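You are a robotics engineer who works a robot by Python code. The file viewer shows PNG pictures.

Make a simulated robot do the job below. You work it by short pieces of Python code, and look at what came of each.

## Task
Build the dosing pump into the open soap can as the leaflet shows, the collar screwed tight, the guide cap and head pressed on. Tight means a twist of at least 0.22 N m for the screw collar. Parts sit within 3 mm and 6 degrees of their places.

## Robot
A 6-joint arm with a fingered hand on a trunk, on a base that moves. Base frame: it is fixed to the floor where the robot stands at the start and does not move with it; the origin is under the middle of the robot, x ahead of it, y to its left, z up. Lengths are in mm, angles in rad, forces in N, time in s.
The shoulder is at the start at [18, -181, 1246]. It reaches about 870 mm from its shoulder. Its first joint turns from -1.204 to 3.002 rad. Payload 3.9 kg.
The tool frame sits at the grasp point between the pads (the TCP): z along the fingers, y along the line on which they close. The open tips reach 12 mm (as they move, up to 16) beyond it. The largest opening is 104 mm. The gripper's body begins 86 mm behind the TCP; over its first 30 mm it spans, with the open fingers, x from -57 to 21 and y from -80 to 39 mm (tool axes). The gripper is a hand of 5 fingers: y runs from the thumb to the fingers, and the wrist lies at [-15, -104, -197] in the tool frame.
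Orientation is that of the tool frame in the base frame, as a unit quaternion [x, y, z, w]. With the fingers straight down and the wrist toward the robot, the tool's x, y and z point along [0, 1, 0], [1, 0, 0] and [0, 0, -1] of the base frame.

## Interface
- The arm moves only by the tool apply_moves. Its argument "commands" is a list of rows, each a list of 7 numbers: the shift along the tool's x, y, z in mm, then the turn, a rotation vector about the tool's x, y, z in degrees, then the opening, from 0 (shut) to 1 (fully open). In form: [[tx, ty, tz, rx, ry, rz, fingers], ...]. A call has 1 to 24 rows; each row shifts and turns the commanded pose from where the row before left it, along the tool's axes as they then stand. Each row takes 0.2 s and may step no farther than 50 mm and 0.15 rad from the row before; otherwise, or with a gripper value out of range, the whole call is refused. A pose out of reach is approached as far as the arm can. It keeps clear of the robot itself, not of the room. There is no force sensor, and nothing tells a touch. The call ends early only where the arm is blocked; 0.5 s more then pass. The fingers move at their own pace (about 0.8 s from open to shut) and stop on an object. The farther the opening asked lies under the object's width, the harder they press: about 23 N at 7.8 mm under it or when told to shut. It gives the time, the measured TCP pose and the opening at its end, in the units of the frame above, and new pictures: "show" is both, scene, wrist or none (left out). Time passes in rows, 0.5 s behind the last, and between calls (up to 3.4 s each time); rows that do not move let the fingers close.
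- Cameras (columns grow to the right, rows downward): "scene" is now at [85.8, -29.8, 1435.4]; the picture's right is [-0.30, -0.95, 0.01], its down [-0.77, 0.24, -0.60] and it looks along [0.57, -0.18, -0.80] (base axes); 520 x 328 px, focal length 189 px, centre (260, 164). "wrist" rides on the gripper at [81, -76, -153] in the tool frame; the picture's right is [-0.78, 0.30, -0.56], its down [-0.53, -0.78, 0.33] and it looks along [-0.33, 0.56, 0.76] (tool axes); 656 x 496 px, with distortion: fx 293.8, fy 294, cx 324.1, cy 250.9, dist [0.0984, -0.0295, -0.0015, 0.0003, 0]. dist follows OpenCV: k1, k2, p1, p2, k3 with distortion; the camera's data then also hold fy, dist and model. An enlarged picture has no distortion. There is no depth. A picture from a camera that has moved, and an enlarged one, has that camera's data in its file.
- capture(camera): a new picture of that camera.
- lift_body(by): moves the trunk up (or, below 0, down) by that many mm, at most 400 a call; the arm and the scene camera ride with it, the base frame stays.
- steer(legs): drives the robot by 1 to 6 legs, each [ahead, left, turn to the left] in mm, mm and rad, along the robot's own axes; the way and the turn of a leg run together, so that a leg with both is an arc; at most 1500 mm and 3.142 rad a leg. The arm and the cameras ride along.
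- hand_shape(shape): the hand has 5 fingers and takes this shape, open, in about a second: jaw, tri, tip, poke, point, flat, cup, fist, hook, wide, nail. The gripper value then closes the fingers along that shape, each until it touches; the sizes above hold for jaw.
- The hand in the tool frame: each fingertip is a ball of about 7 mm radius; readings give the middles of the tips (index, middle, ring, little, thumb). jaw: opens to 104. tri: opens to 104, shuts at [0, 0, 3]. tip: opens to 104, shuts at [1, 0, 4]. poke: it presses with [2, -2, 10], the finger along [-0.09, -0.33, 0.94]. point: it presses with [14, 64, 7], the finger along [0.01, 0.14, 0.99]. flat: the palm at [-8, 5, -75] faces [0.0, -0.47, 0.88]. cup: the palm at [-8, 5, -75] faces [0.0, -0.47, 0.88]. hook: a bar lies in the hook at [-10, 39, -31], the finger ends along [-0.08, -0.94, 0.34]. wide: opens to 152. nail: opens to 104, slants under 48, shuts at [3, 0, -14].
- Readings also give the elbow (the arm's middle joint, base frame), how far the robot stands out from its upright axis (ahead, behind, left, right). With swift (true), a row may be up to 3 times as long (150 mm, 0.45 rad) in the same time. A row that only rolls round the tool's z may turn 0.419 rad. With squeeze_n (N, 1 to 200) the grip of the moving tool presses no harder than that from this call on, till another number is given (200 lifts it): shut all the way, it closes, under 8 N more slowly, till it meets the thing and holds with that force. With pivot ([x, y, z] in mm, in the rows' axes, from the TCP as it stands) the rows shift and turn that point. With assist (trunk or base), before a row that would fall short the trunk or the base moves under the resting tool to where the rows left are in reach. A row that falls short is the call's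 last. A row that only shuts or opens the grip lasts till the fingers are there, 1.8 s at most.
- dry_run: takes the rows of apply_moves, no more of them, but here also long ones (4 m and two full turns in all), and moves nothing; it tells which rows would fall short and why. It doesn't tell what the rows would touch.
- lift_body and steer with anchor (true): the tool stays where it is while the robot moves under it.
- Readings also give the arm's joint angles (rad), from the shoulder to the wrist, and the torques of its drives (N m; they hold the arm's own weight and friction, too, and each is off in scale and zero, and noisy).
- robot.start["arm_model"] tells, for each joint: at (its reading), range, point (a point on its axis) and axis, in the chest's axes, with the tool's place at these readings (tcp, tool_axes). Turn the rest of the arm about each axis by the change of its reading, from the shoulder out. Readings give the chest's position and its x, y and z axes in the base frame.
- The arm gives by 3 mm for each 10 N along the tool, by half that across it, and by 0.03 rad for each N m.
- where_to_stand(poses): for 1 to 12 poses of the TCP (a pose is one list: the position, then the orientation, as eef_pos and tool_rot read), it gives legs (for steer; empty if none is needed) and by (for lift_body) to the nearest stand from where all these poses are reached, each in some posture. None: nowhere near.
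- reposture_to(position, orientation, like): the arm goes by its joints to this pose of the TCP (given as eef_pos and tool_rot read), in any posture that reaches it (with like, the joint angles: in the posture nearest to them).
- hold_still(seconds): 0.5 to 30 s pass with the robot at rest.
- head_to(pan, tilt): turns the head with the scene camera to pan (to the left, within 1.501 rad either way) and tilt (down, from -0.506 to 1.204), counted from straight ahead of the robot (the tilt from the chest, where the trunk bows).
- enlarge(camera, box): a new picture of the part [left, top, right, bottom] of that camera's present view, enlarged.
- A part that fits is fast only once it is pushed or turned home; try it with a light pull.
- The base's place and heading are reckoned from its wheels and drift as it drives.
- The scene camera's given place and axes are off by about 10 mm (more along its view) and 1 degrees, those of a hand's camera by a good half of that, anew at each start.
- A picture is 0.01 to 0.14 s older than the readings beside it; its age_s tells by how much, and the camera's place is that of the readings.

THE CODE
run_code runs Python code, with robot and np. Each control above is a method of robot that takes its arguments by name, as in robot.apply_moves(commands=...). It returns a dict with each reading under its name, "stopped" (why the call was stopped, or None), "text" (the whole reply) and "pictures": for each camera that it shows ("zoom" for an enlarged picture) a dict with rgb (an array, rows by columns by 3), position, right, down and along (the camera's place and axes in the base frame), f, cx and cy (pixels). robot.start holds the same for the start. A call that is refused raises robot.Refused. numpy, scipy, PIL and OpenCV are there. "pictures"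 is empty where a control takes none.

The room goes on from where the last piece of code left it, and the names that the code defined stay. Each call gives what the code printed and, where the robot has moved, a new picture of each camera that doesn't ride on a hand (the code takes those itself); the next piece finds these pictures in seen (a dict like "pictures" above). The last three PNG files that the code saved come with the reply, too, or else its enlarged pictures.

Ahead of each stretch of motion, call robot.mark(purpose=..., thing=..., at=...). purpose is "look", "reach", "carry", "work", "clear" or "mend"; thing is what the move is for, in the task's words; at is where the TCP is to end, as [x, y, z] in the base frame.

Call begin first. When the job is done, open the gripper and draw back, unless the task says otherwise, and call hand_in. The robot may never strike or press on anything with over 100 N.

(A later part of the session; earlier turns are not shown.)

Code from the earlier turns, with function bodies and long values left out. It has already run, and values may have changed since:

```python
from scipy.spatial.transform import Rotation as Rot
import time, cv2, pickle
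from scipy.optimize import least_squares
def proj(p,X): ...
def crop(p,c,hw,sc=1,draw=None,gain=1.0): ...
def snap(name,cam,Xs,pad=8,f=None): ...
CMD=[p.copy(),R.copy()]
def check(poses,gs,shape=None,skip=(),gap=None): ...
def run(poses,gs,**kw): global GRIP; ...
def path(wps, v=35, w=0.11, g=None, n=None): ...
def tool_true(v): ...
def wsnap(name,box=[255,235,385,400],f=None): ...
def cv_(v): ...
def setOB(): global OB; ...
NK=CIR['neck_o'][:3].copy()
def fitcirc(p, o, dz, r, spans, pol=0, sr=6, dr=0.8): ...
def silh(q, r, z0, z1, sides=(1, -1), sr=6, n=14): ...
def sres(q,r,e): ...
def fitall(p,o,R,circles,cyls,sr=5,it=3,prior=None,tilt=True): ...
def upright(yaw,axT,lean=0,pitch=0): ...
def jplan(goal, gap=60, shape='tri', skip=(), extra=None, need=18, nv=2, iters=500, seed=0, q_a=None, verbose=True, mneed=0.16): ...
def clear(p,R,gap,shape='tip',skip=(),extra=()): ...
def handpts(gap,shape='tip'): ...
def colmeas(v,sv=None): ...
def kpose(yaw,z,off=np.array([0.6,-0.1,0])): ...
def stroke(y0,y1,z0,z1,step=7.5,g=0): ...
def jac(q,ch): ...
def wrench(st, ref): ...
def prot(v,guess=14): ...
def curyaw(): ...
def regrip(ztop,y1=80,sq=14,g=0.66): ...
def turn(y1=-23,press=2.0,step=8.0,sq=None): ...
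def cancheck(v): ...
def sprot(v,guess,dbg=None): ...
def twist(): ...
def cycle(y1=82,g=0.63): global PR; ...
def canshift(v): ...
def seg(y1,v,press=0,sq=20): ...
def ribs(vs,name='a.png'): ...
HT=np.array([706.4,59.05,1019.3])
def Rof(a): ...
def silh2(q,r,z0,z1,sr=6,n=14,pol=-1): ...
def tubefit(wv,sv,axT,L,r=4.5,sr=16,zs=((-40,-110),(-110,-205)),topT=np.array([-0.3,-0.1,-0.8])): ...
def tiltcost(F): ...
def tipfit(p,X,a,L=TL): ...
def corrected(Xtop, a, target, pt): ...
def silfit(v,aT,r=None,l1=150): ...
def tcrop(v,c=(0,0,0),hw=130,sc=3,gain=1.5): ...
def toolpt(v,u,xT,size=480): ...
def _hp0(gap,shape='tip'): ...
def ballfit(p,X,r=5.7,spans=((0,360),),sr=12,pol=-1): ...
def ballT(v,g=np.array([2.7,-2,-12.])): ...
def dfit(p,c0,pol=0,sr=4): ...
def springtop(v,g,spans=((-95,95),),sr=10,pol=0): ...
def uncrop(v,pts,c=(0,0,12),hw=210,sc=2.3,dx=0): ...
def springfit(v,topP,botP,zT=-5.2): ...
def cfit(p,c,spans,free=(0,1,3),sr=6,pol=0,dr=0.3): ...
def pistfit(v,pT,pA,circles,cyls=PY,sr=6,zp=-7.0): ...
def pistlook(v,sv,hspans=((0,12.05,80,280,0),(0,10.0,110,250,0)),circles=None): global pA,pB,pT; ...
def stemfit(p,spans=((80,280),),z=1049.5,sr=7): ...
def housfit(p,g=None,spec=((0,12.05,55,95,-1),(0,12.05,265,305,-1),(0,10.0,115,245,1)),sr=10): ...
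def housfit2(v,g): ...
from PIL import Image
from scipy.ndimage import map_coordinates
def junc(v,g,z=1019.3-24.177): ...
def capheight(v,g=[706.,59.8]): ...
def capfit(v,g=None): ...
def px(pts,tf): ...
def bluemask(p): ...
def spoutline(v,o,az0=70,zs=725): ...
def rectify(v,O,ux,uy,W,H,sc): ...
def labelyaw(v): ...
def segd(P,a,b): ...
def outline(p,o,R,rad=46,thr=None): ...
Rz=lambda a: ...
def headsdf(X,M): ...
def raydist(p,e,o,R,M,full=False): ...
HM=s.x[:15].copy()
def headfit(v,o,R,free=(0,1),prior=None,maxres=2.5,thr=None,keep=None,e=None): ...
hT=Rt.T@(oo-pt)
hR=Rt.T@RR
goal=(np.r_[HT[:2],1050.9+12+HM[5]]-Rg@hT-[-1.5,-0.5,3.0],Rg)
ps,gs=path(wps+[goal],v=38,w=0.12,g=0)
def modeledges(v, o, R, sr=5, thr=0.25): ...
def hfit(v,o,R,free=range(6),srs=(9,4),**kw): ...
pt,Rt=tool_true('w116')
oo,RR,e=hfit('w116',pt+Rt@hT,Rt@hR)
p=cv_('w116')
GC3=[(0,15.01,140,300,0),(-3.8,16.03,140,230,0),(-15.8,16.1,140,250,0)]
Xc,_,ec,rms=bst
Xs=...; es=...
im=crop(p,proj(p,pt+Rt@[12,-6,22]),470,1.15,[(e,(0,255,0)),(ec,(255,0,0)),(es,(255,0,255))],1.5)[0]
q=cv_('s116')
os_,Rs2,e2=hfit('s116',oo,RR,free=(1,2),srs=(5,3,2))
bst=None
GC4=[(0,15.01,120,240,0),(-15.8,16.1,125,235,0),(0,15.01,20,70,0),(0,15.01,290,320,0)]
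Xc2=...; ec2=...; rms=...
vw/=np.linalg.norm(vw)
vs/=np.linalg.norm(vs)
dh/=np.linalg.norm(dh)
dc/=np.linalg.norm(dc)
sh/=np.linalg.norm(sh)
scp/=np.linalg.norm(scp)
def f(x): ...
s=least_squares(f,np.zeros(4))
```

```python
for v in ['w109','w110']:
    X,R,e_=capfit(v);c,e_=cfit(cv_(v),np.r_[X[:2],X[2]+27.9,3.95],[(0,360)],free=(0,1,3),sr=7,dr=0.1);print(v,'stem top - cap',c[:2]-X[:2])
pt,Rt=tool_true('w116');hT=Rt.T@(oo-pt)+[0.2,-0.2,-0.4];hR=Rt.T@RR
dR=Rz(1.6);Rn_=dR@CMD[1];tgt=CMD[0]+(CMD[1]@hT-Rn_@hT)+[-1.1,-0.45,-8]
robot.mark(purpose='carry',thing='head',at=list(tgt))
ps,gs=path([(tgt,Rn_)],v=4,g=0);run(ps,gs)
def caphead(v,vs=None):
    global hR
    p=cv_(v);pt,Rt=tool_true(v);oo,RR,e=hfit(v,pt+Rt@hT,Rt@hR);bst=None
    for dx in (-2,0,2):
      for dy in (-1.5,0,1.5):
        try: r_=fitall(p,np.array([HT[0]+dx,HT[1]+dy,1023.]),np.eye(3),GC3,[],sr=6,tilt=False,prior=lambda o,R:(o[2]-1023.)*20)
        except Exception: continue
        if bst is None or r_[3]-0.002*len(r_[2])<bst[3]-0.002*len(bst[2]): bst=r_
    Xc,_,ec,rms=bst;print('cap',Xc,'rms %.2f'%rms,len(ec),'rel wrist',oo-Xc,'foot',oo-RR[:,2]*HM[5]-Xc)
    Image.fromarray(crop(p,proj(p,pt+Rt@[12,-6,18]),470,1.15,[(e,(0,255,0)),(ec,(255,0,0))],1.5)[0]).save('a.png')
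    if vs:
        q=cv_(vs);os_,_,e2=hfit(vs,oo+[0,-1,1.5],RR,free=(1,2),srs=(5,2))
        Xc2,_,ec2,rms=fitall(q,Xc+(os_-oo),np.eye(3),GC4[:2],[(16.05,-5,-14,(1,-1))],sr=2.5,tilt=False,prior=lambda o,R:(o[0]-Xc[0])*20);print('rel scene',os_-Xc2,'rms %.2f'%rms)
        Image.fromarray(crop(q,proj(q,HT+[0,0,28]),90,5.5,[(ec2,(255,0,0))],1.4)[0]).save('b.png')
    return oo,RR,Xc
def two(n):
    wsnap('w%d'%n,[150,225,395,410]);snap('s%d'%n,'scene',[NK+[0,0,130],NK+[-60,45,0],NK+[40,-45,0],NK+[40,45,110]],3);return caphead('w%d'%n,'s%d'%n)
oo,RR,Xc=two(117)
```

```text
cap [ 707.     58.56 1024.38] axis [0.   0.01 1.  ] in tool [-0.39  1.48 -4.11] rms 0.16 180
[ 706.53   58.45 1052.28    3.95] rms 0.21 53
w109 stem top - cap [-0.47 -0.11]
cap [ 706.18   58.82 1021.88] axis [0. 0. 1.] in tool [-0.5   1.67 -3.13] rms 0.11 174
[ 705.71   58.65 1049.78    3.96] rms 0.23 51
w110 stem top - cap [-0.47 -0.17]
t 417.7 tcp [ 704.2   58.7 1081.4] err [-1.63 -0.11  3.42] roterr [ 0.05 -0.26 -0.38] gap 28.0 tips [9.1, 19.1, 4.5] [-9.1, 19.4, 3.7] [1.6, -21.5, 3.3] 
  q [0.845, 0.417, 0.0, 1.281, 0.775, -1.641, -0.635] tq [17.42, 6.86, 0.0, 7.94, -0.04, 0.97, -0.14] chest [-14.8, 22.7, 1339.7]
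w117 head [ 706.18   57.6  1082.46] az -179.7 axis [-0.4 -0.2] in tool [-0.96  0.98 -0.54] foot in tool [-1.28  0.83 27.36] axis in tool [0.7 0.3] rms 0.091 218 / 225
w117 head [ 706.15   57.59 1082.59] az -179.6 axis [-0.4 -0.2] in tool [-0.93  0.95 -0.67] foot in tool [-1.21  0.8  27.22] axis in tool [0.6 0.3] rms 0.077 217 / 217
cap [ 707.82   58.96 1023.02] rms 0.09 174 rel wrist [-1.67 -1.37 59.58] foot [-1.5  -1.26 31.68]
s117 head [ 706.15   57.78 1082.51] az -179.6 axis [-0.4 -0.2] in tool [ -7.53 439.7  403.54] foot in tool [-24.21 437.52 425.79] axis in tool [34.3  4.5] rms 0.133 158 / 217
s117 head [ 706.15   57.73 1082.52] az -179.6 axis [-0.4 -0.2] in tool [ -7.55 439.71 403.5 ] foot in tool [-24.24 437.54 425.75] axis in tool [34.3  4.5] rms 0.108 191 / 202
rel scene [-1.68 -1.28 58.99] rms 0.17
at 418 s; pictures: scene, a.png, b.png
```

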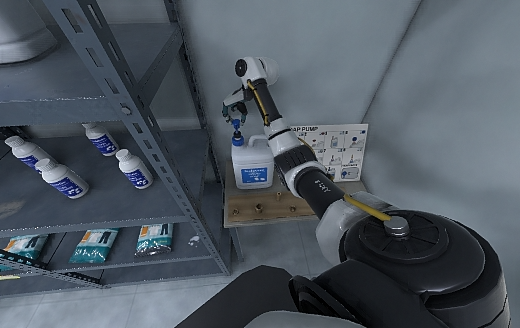

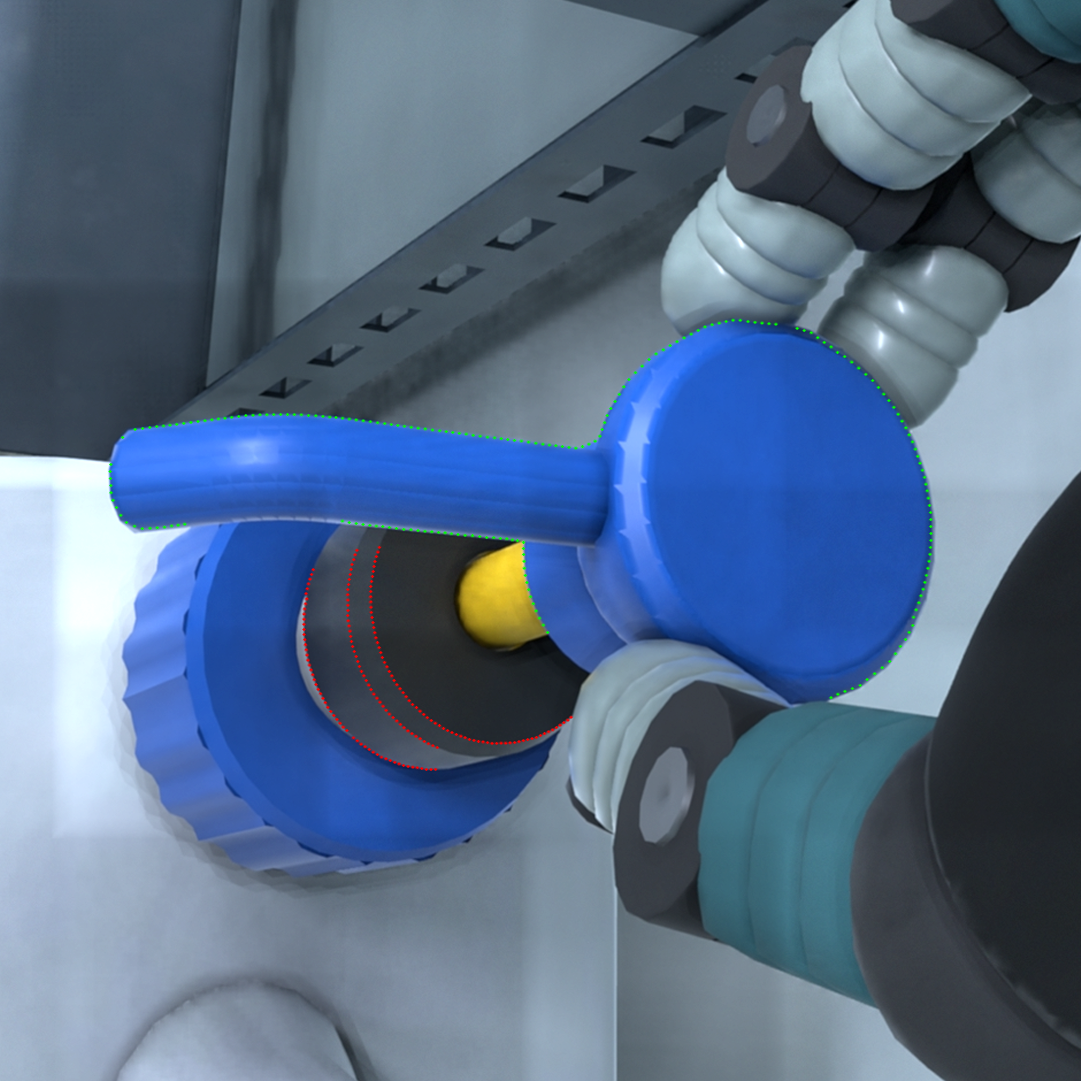

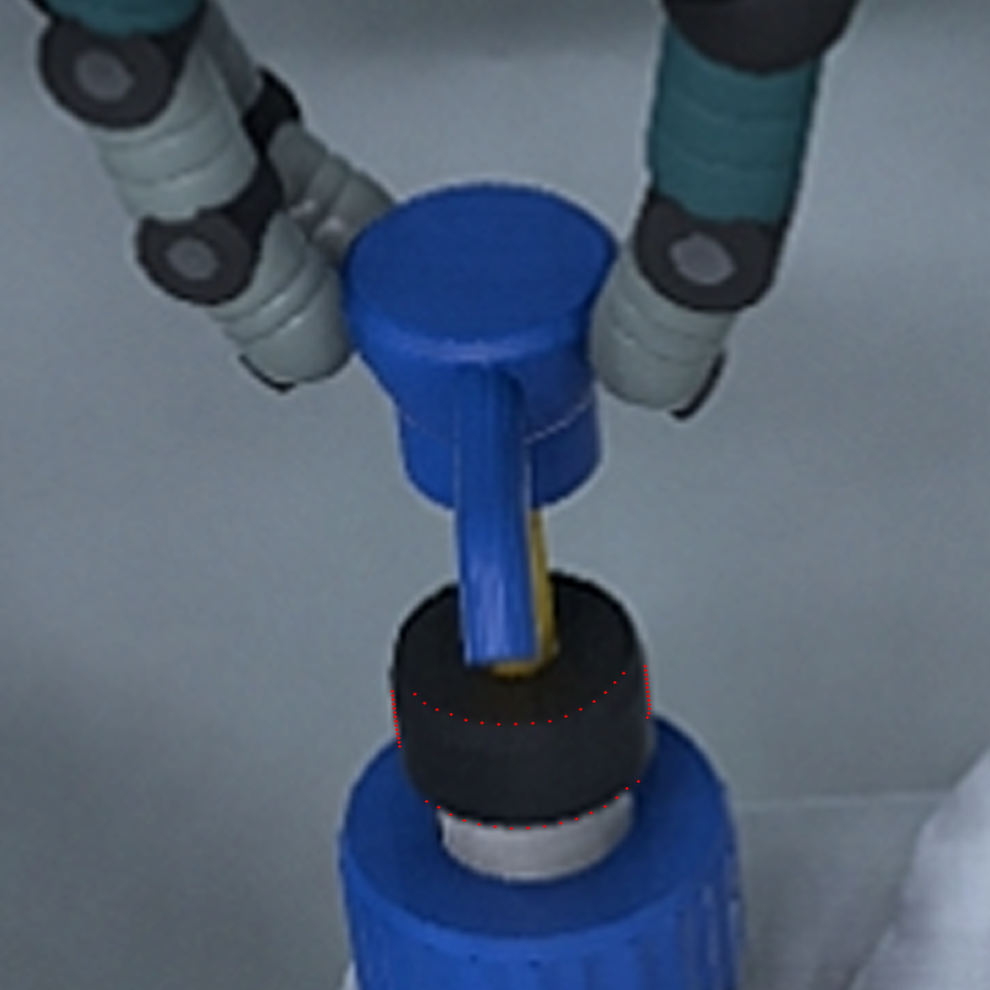

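```python
tgt=CMD[0]+[0.7,0.8,-2.0]
robot.mark(purpose='carry',thing='head',at=list(tgt))
run([(CMD[0]+[0.45,0.5,-1.0],CMD[1]),(tgt,CMD[1])],[0,0])
oo,RR,Xc=two(118)
```

```text
t 418.1 tcp [ 705.4   58.  1080.2] err [-1.13 -1.61  4.22] roterr [ 0.07 -0.15 -0.38] gap 28.0 tips [9.1, 19.1, 4.5] [-9.1, 19.4, 3.7] [1.6, -21.5, 3.3] 
  q [0.848, 0.414, 0.0, 1.272, 0.771, -1.637, -0.639] tq [17.64, 5.82, 0.09, 8.11, -0.11, 1.0, -0.16] chest [-14.8, 22.7, 1339.7]
w118 head [ 706.08   60.04 1080.16] az -179.8 axis [-0.4 -0.2] in tool [-0.94  0.97 -0.55] foot in tool [-1.31  0.81 27.34] axis in tool [0.8 0.3] rms 0.092 217 / 225
w118 head [ 706.05   60.01 1080.32] az -179.7 axis [-0.2 -0.2] in tool [-0.92  0.93 -0.71] foot in tool [-1.2   0.77 27.19] axis in tool [0.6 0.3] rms 0.077 217 / 217
cap [ 705.85   60.85 1022.95] rms 0.11 176 rel wrist [ 0.2  -0.84 57.37] foot [ 0.32 -0.73 29.47]
s118 head [ 706.05   58.09 1082.76] az -179.7 axis [-0.2 -0.2] in tool [ -7.15 439.52 403.46] foot in tool [-23.85 437.3  425.7 ] axis in tool [34.3  4.6] rms 0.130 158 / 233
s118 head [ 706.05   58.05 1082.73] az -179.7 axis [-0.2 -0.2] in tool [ -7.19 439.54 403.46] foot in tool [-23.9  437.31 425.7 ] axis in tool [34.3  4.6] rms 0.121 193 / 201
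rel scene [ 0.2  -0.87 57.54] rms 0.19
at 418 s; pictures: scene, a.png, b.png
```

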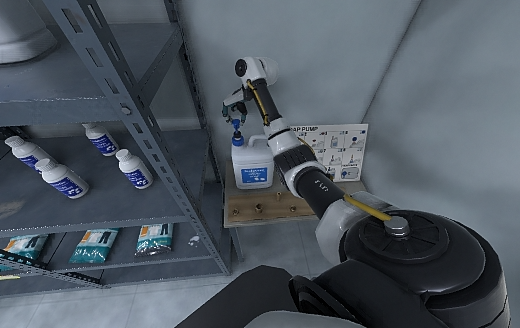

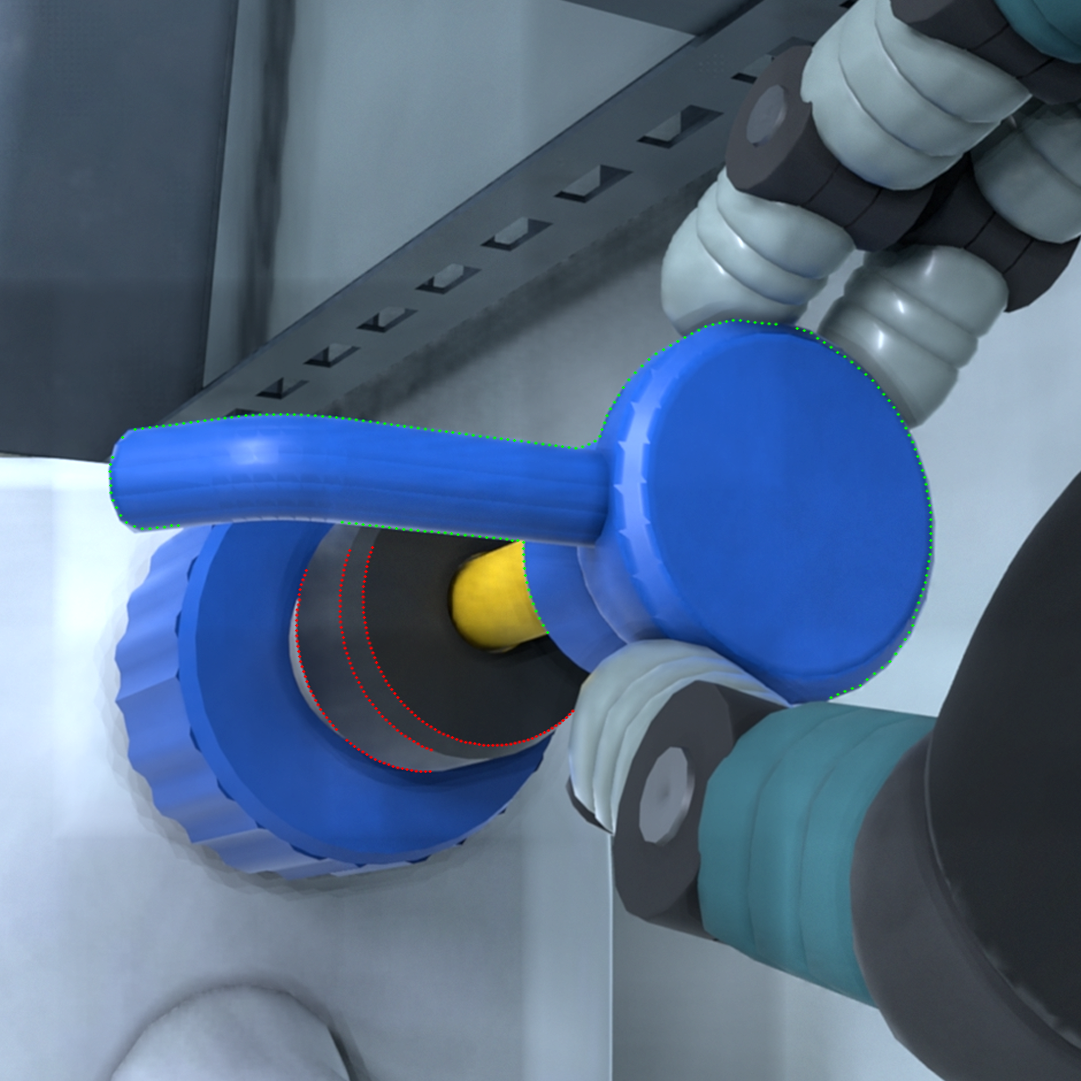

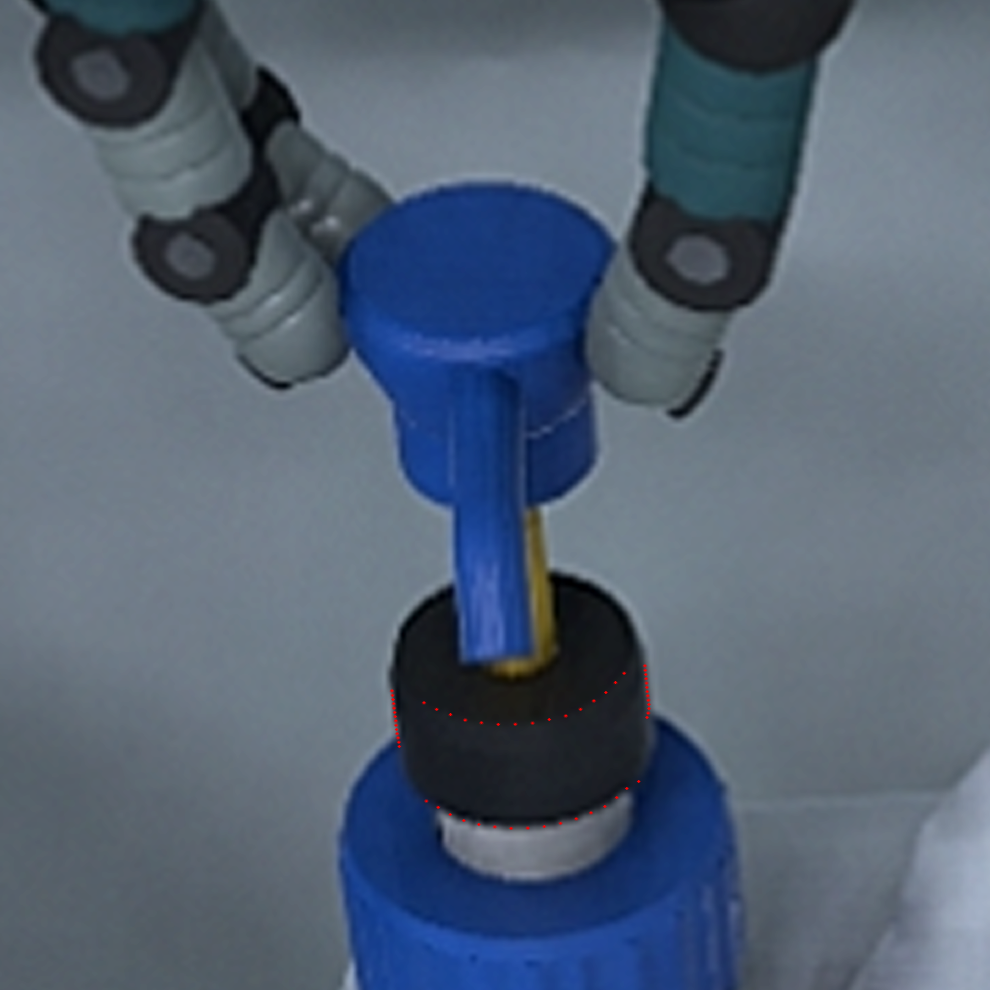

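```python
c0=CMD[0].copy()
robot.mark(purpose='work',thing='head',at=list(c0+[0,0.9,-12]))
ps=[(c0+[-0.1,0.8,-0.6],CMD[1])]+[(c0+[-0.1,0.9,-d],CMD[1]) for d in (2,3.5,5.5,7.5,9)]
run(ps,[0]*len(ps))
oo,RR,Xc=two(119)
```

```text
t 419.6 tcp [ 705.3   61.5 1072. ] err [-1.13  0.99  5.02] roterr [-0.08 -0.35 -0.38] gap 28.0 tips [9.1, 19.1, 4.5] [-9.1, 19.4, 3.7] [0.2, -21.8, 3.7] 
  q [0.84, 0.408, 0.0, 1.258, 0.764, -1.618, -0.649] tq [14.55, 4.49, 0.02, 5.81, -0.16, 0.69, -0.2] chest [-16.2, 23.2, 1340.9]
w119 head [ 706.34   59.57 1073.62] az -178.8 axis [ 0.1 -0.2] in tool [-1.29  0.88 -1.36] foot in tool [-1.34  0.66 26.54] axis in tool [0.1 0.4] rms 0.103 205 / 217
w119 head [ 706.35   59.57 1073.76] az -178.6 axis [ 0.4 -0.1] in tool [-1.3   0.88 -1.5 ] foot in tool [-1.26  0.6  26.39] axis in tool [-0.1  0.6] rms 0.069 217 / 217
cap [ 706.09   58.98 1023.01] rms 0.10 176 rel wrist [ 0.26  0.6  50.75] foot [ 0.09  0.65 22.85]
s119 head [ 706.35   59.64 1075.46] az -178.6 axis [ 0.4 -0.1] in tool [-10.29 439.43 411.37] foot in tool [-27.12 436.93 433.48] axis in tool [34.6  5.1] rms 0.137 160 / 219
s119 head [ 706.35   59.46 1075.48] az -178.6 axis [ 0.4 -0.1] in tool [-10.41 439.5  411.26] foot in tool [-27.24 437.   433.37] axis in tool [34.6  5.1] rms 0.126 191 / 200
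rel scene [ 0.25  0.64 50.31] rms 1.43
at 420 s; pictures: scene, a.png, b.png
```

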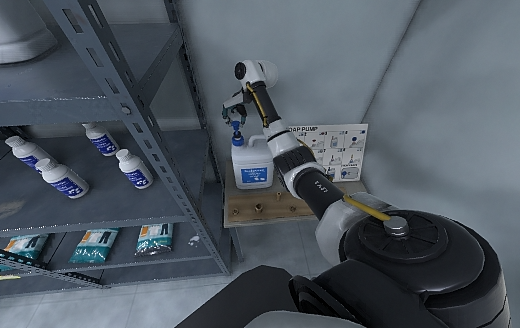

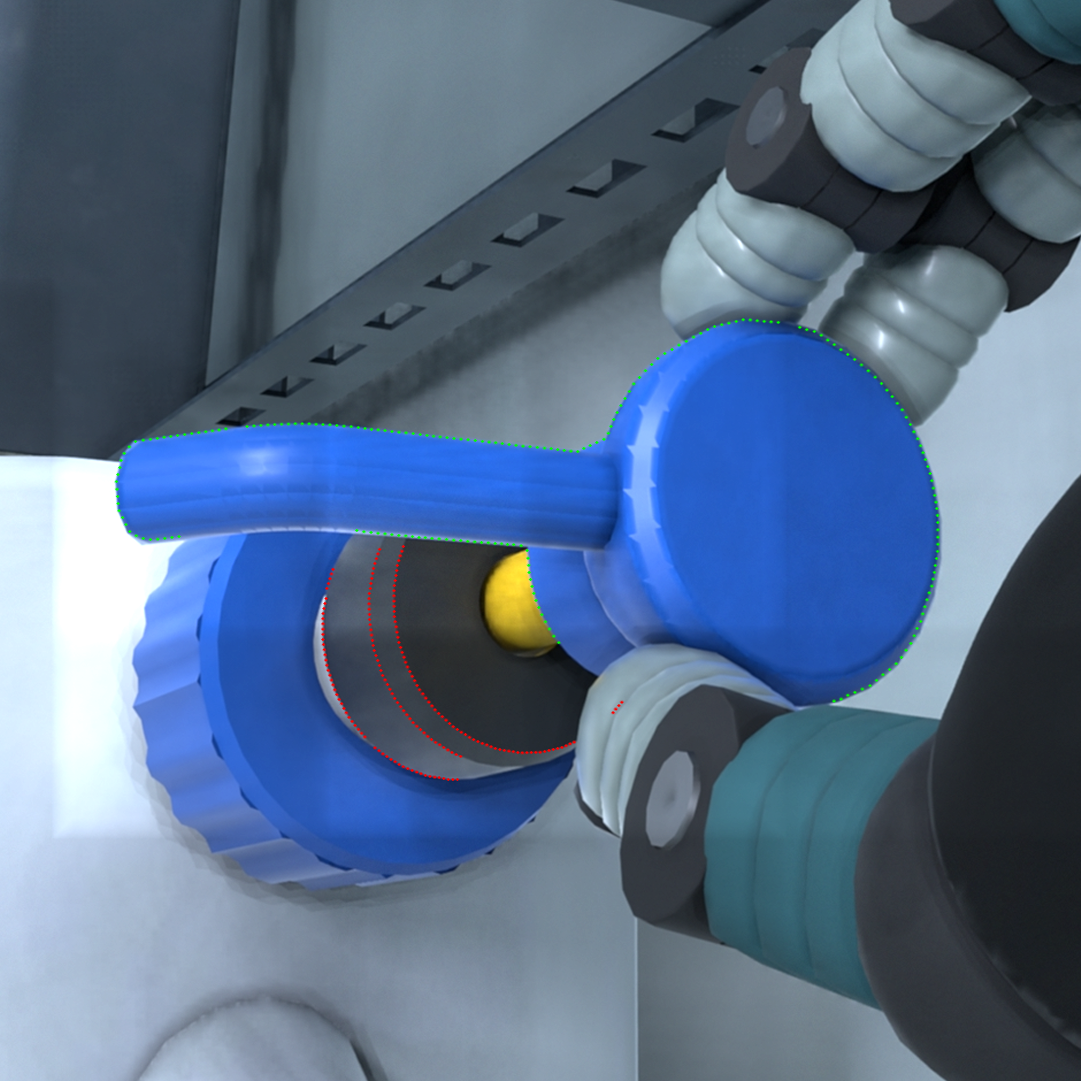

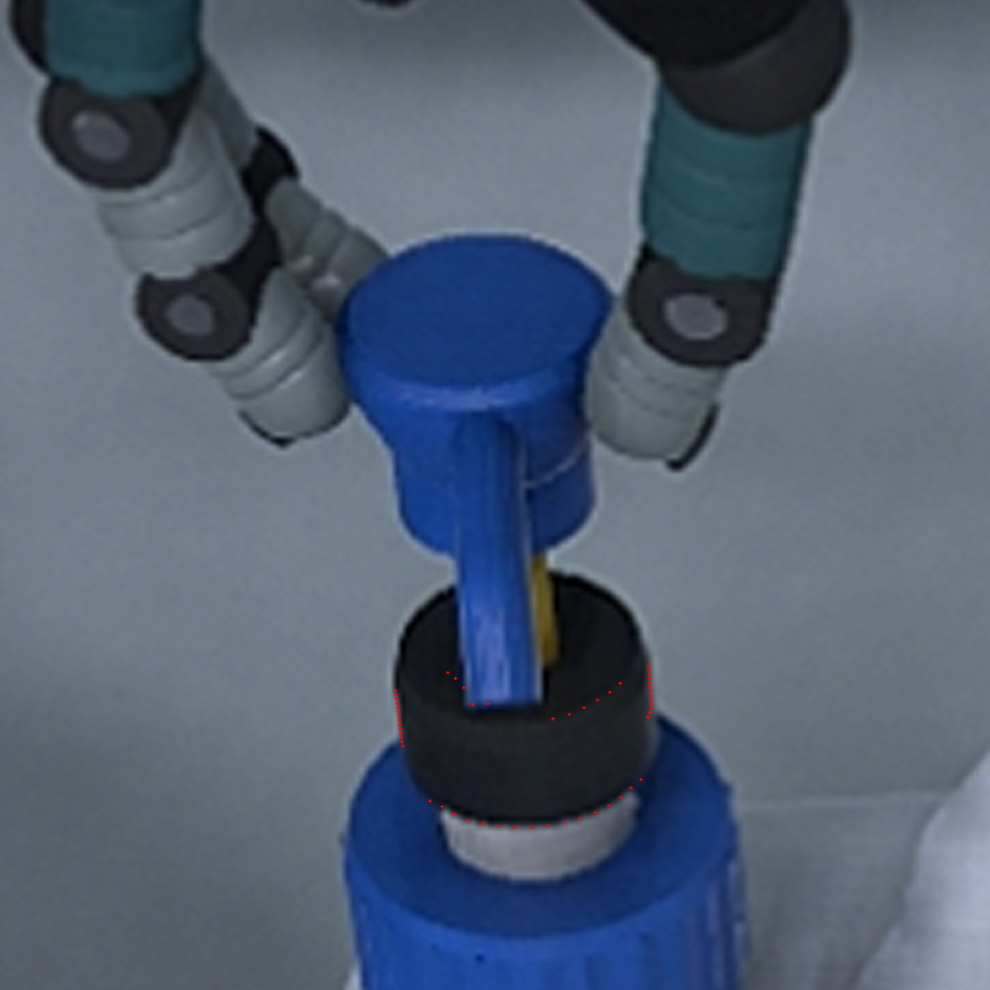

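```python
c0=CMD[0].copy();hT=np.array([-1.3,0.9,-1.8]);R1=Rz(-1.0)@CMD[1]
robot.mark(purpose='work',thing='head',at=list(c0+[0,-0.5,-9]))
ps=[(c0+[-0.1,-0.5,-d],R1) for d in (1,3,5,7,9)]
run(ps,[0]*len(ps),squeeze_n=23)
oo,RR,Xc=two(120)
```

```text
t 421.1 tcp [ 704.6   60.  1060.4] err [-1.73 -0.01  2.42] roterr [-0.04 -0.12 -0.21] gap 18.2 tips [9.7, 11.0, 3.1] [-9.1, 14.8, 2.8] [1.1, -15.3, 1.7] 
  q [0.82, 0.407, 0.0, 1.257, 0.761, -1.595, -0.644] tq [16.32, 5.55, -0.34, 8.56, -0.12, 1.11, -0.18] chest [-16.2, 23.2, 1339.7]
w120 head [ 703.16   59.09 1071.98] az 179.2 axis [ 6.5 14.7] in tool [  1.84  -2.07 -10.93] foot in tool [  1.72 -10.14  15.77] axis in tool [ 0.2 16.6] rms 0.009 8 / 10
w120 head [ 703.48   58.22 1073.53] az 178.6 axis [ 6.4 12.7] in tool [  1.23  -2.73 -12.5 ] foot in tool [ 1.46 -9.9  14.46] axis in tool [-0.5 14.7] rms 0.026 9 / 9
cap [ 706.82   60.89 1023.01] rms 0.09 175 rel wrist [-3.34 -2.67 50.52] foot [-6.47 -8.85 23.5 ]
s120 head [ 703.48   57.67 1077.64] az 178.6 axis [ 6.4 12.7] in tool [-11.2  437.13 406.9 ] foot in tool [-32.97 434.34 424.12] axis in tool [44.7  5.7] rms 0.174 26 / 66
s120 head [ 703.48   57.53 1077.86] az 178.6 axis [ 6.4 12.7] in tool [-11.18 437.2  406.65] foot in tool [-32.95 434.41 423.87] axis in tool [44.7  5.7] rms 0.162 51 / 58
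rel scene [-3.35 -1.43 53.38] rms 0.16
at 421 s; pictures: scene, a.png, b.png
```

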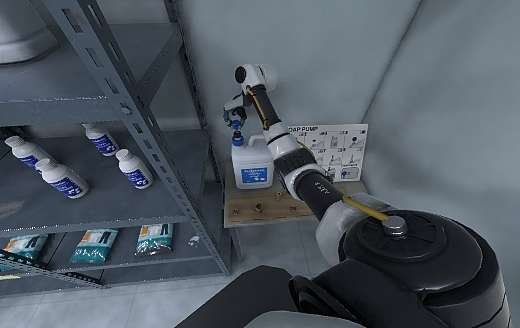

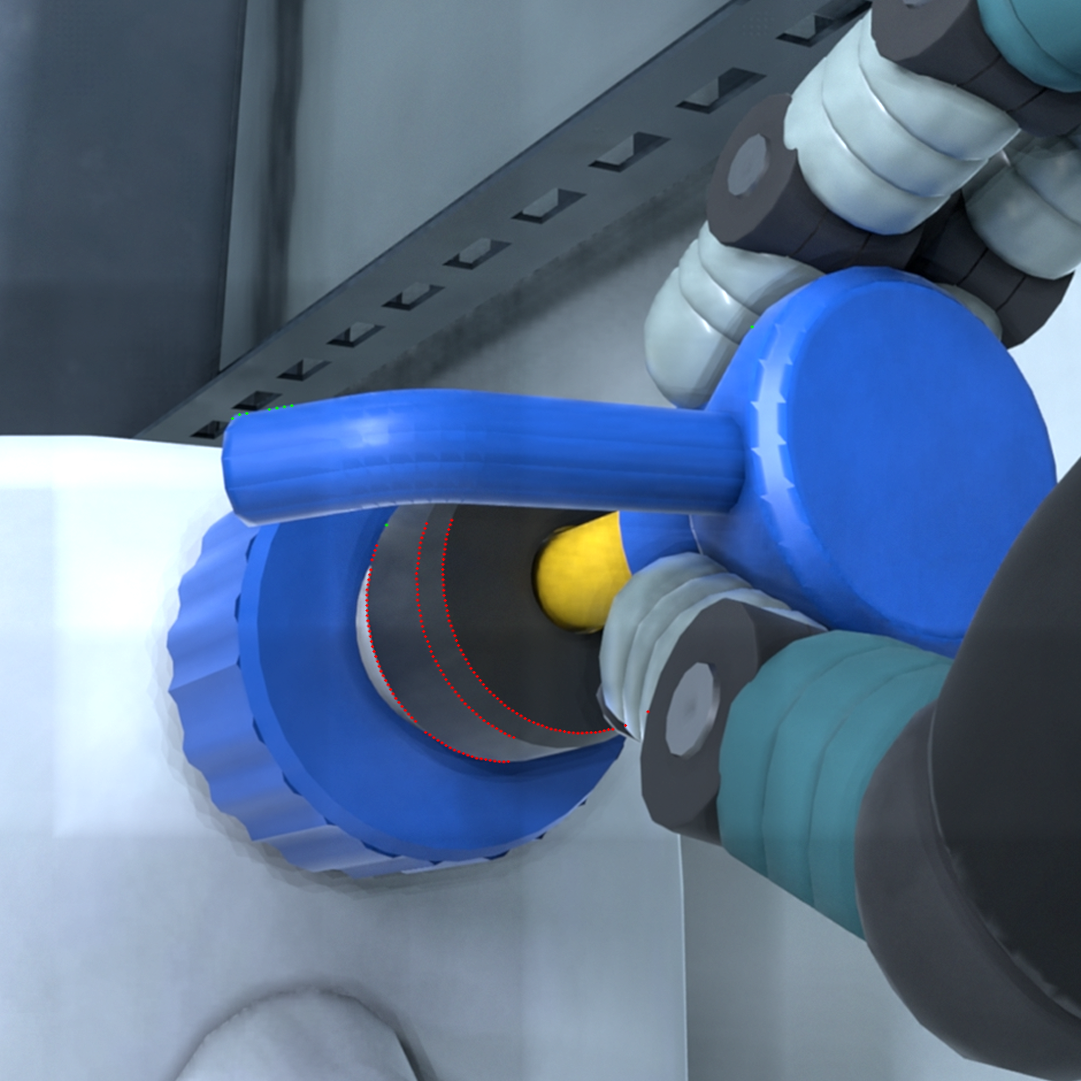

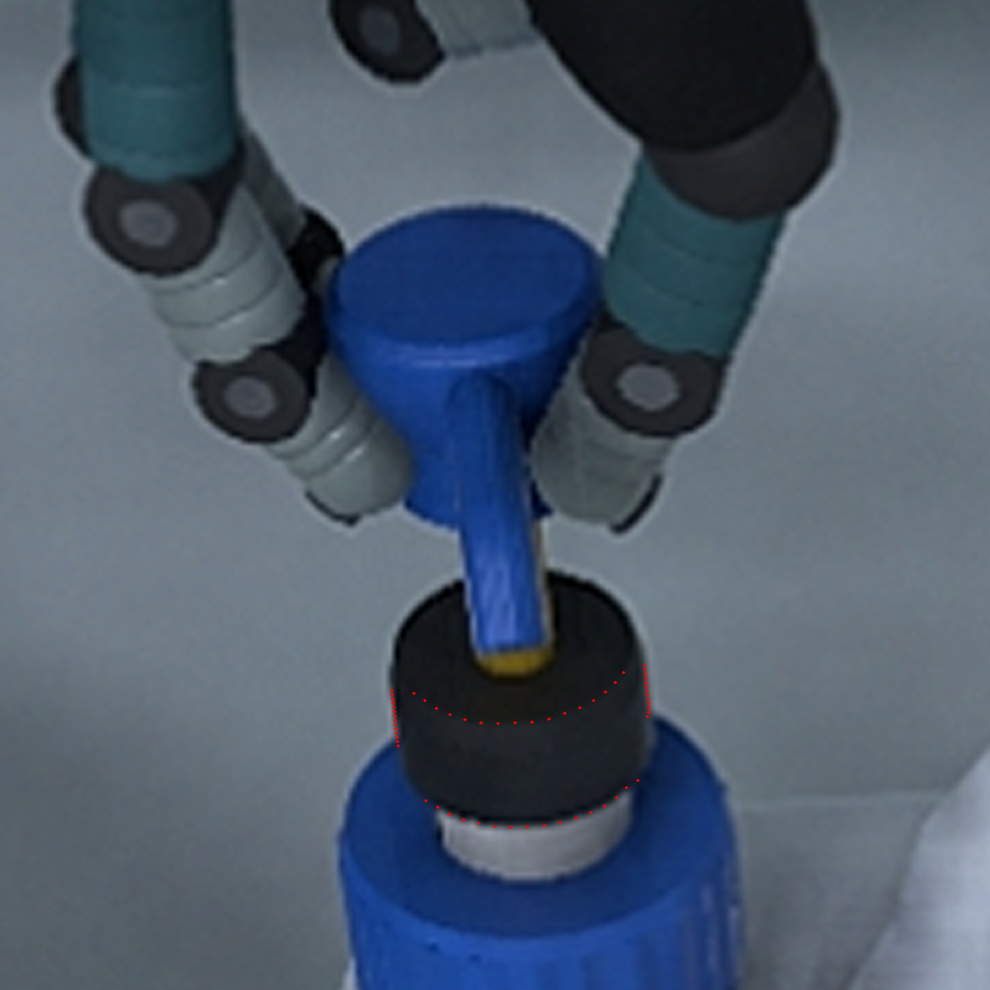

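```python
def hsearch(v,o,R,dzs=(0,)):
    p=cv_(v);e=outline(p,o,R,thr=0.25);bst=None
    for dz in dzs:
        r_=raydist(p,e,o+[0,0,dz],R,HM);sc=np.minimum(np.abs(r_),1.5).mean()
        if bst is None or sc<bst[0]: bst=(sc,dz)
    print(bst);return o+[0,0,bst[1]]
p=cv_('w120');pt,Rt=tool_true('w120')
o_=hsearch('w120',np.r_[Xc[:2],1075.],Rz(183),np.arange(-3,8,1.))
oo,RR,e=hfit('w120',o_,Rz(183),srs=(22,14,8,4))
print('rel',oo-Xc,'foot',oo-RR[:,2]*HM[5]-Xc)
Image.fromarray(crop(p,proj(p,pt+Rt@[10,-5,8]),470,1.15,[(e,(0,255,0))],1.5)[0]).save('a.png')
q=cv_('s120');os_,Rs2,e2=hfit('s120',oo+[0,-1.5,1.5],RR,free=(1,2),srs=(6,3,2))
Xc2,_,ec2,rms=fitall(q,Xc+(os_-oo),np.eye(3),GC4[:2],[(16.05,-5,-14,(1,-1))],sr=2.5,tilt=False,prior=lambda o,R:(o[0]-Xc[0])*20);print('rel scene',os_-Xc2,'rms %.2f'%rms)
Image.fromarray(crop(q,proj(q,HT+[0,0,28]),90,5.5,[(e2,(0,255,0)),(ec2,(255,0,0))],1.4)[0]).save('b.png')
```

```text
(np.float64(1.052330367773982), np.float64(5.0))
w120 head [ 709.63   61.76 1077.4 ] az -176.8 axis [3.7 2.2] in tool [ -3.04   2.94 -16.36] foot in tool [-2.07  1.   11.45] axis in tool [-2.  4.] rms 0.065 155 / 172
w120 head [ 709.75   61.8  1077.34] az -176.6 axis [4.1 1.9] in tool [ -3.14   3.02 -16.3 ] foot in tool [-1.95  1.11 11.51] axis in tool [-2.4  3.9] rms 0.068 169 / 181
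w120 head [ 709.75   61.82 1077.31] az -176.5 axis [4.  1.8] in tool [ -3.13   3.04 -16.26] foot in tool [-1.93  1.2  11.55] axis in tool [-2.5  3.8] rms 0.066 170 / 174
w120 head [ 709.64   61.76 1077.53] az -176.4 axis [4.3 1.7] in tool [ -3.05   2.95 -16.48] foot in tool [-1.7   1.08 11.32] axis in tool [-2.8  3.8] rms 0.056 169 / 169
rel [ 2.82  0.87 54.51] foot [ 0.7   0.02 26.71]
s120 head [ 709.64   59.99 1078.04] az -176.4 axis [4.3 1.7] in tool [ -7.64 441.97 409.61] foot in tool [-25.59 438.04 430.6 ] axis in tool [36.9  8.1] rms 0.127 93 / 180
s120 head [ 709.64   59.93 1078.02] az -176.4 axis [4.3 1.7] in tool [ -7.7  441.99 409.59] foot in tool [-25.65 438.06 430.59] axis in tool [36.9  8.1] rms 0.137 111 / 152
s120 head [ 709.64   59.97 1078.01] az -176.4 axis [4.3 1.7] in tool [ -7.68 441.98 409.62] foot in tool [-25.63 438.05 430.61] axis in tool [36.9  8.1] rms 0.139 134 / 141
rel scene [ 2.81  1.01 53.54] rms 0.16
at 421 s; pictures: a.png, b.png
```

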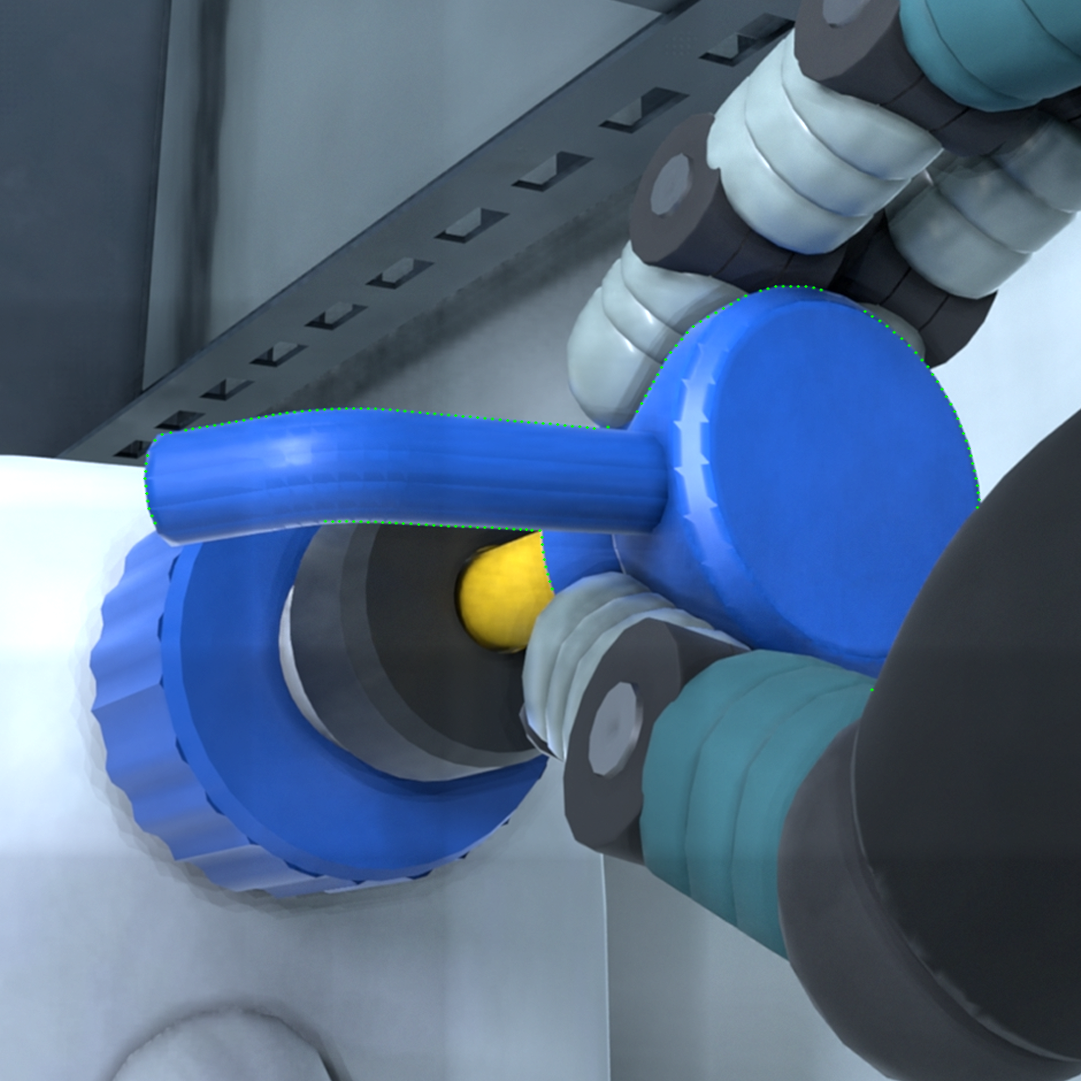

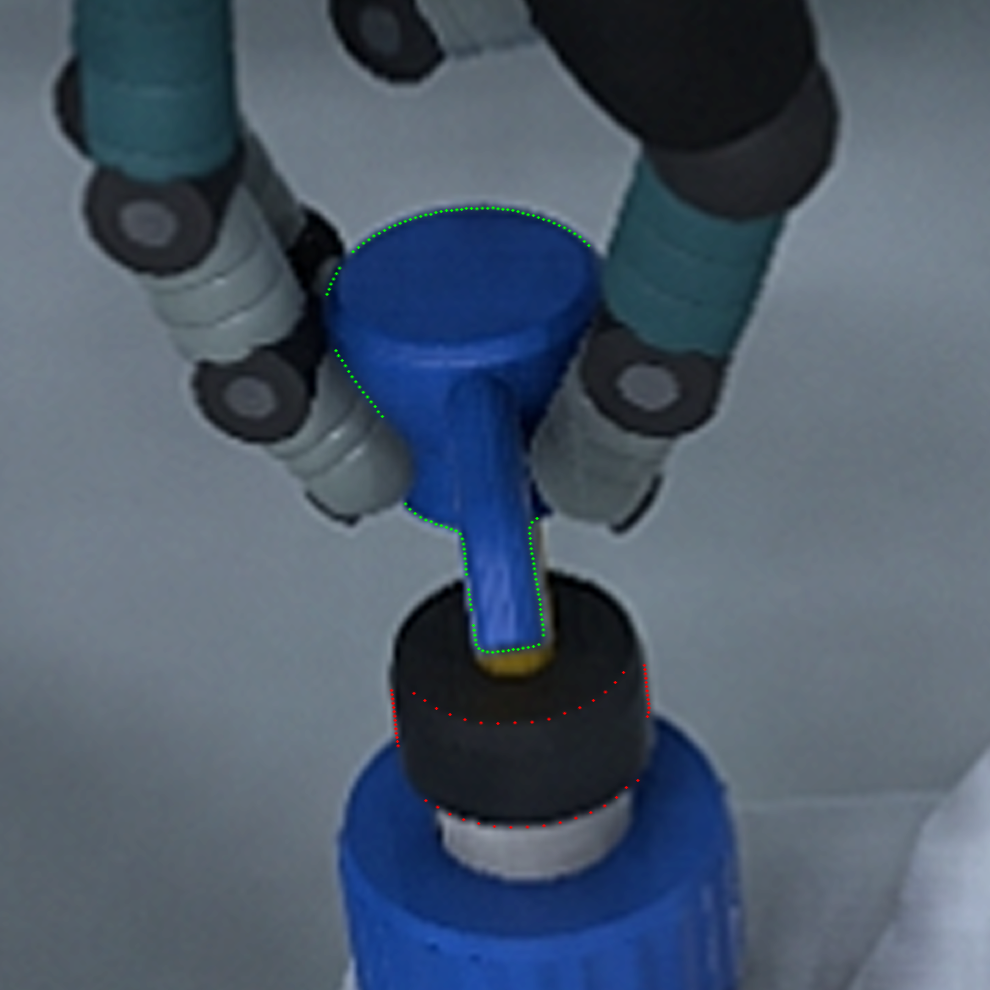

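```python
pt,Rt=tool_true('w120');hT=Rt.T@(oo-pt);hR=Rt.T@RR;fT=hT-hR[:,2]*HM[5]
dR=Rz(180.2)@RR.T;Rn_=dR@CMD[1];print(np.degrees(Rot.from_matrix(dR).as_rotvec()))
tgt=CMD[0]+CMD[1]@fT-Rn_@fT+[-0.8,-0.1,0]
robot.mark(purpose='mend',thing='head',at=list(tgt))
ps,gs=path([(tgt,Rn_)],v=4,w=0.035,g=0)
if check(ps,gs,'tri',skip=('hous',),gap=20):
    run(ps,gs)
    oo,RR,Xc=two(121)
```

```text
[ 1.62 -4.4  -3.43]
rows 5 maxstep 0.5 mm 0.028 rad ikerr 0.0 margin 0.43 dq 0.04 clear 57.7 handle @0 qend [ 0.73  0.43  1.37  0.76 -1.5  -0.59]
dry: every row is in reach
t 422.4 tcp [ 702.8   59.4 1061.3] err [-1.83 -0.33  3.52] roterr [-0.21 -0.07 -0.24] gap 17.0 tips [9.7, 11.0, 3.1] [-9.9, 15.3, 2.7] [1.1, -15.3, 1.7] 
  q [0.726, 0.419, 0.0, 1.4, 0.742, -1.524, -0.569] tq [16.25, 7.38, 0.13, 8.76, -0.15, 1.42, -0.08] chest [-16.0, 23.1, 1339.7]
w121 head [ 706.89   59.03 1077.06] az -179.0 axis [ 0.4 -0. ] in tool [ -3.8    3.07 -15.88] foot in tool [-2.3   1.27 11.92] axis in tool [-3.1  3.7] rms 0.061 79 / 81
w121 head [ 707.63   59.35 1075.94] az -179.0 axis [-1.  -0.7] in tool [ -4.27   3.61 -14.7 ] foot in tool [-3.22  2.39 13.15] axis in tool [-2.2  2.5] rms 0.092 176 / 176
cap [ 706.69   58.77 1023.02] rms 0.11 170 rel wrist [ 0.94  0.57 52.92] foot [ 1.4   0.9  25.03]
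s121 head [ 707.63   59.06 1077.26] az -179.0 axis [-1.  -0.7] in tool [ -9.26 440.24 409.17] foot in tool [-25.71 438.25 431.62] axis in tool [33.8  4.1] rms 0.125 114 / 178
s121 head [ 707.63   58.92 1077.28] az -179.0 axis [-1.  -0.7] in tool [ -9.34 440.3  409.08] foot in tool [-25.8  438.3  431.52] axis in tool [33.8  4.1] rms 0.099 136 / 157
rel scene [ 0.93  0.03 52.68] rms 0.15
at 423 s; pictures: scene, a.png, b.png
```

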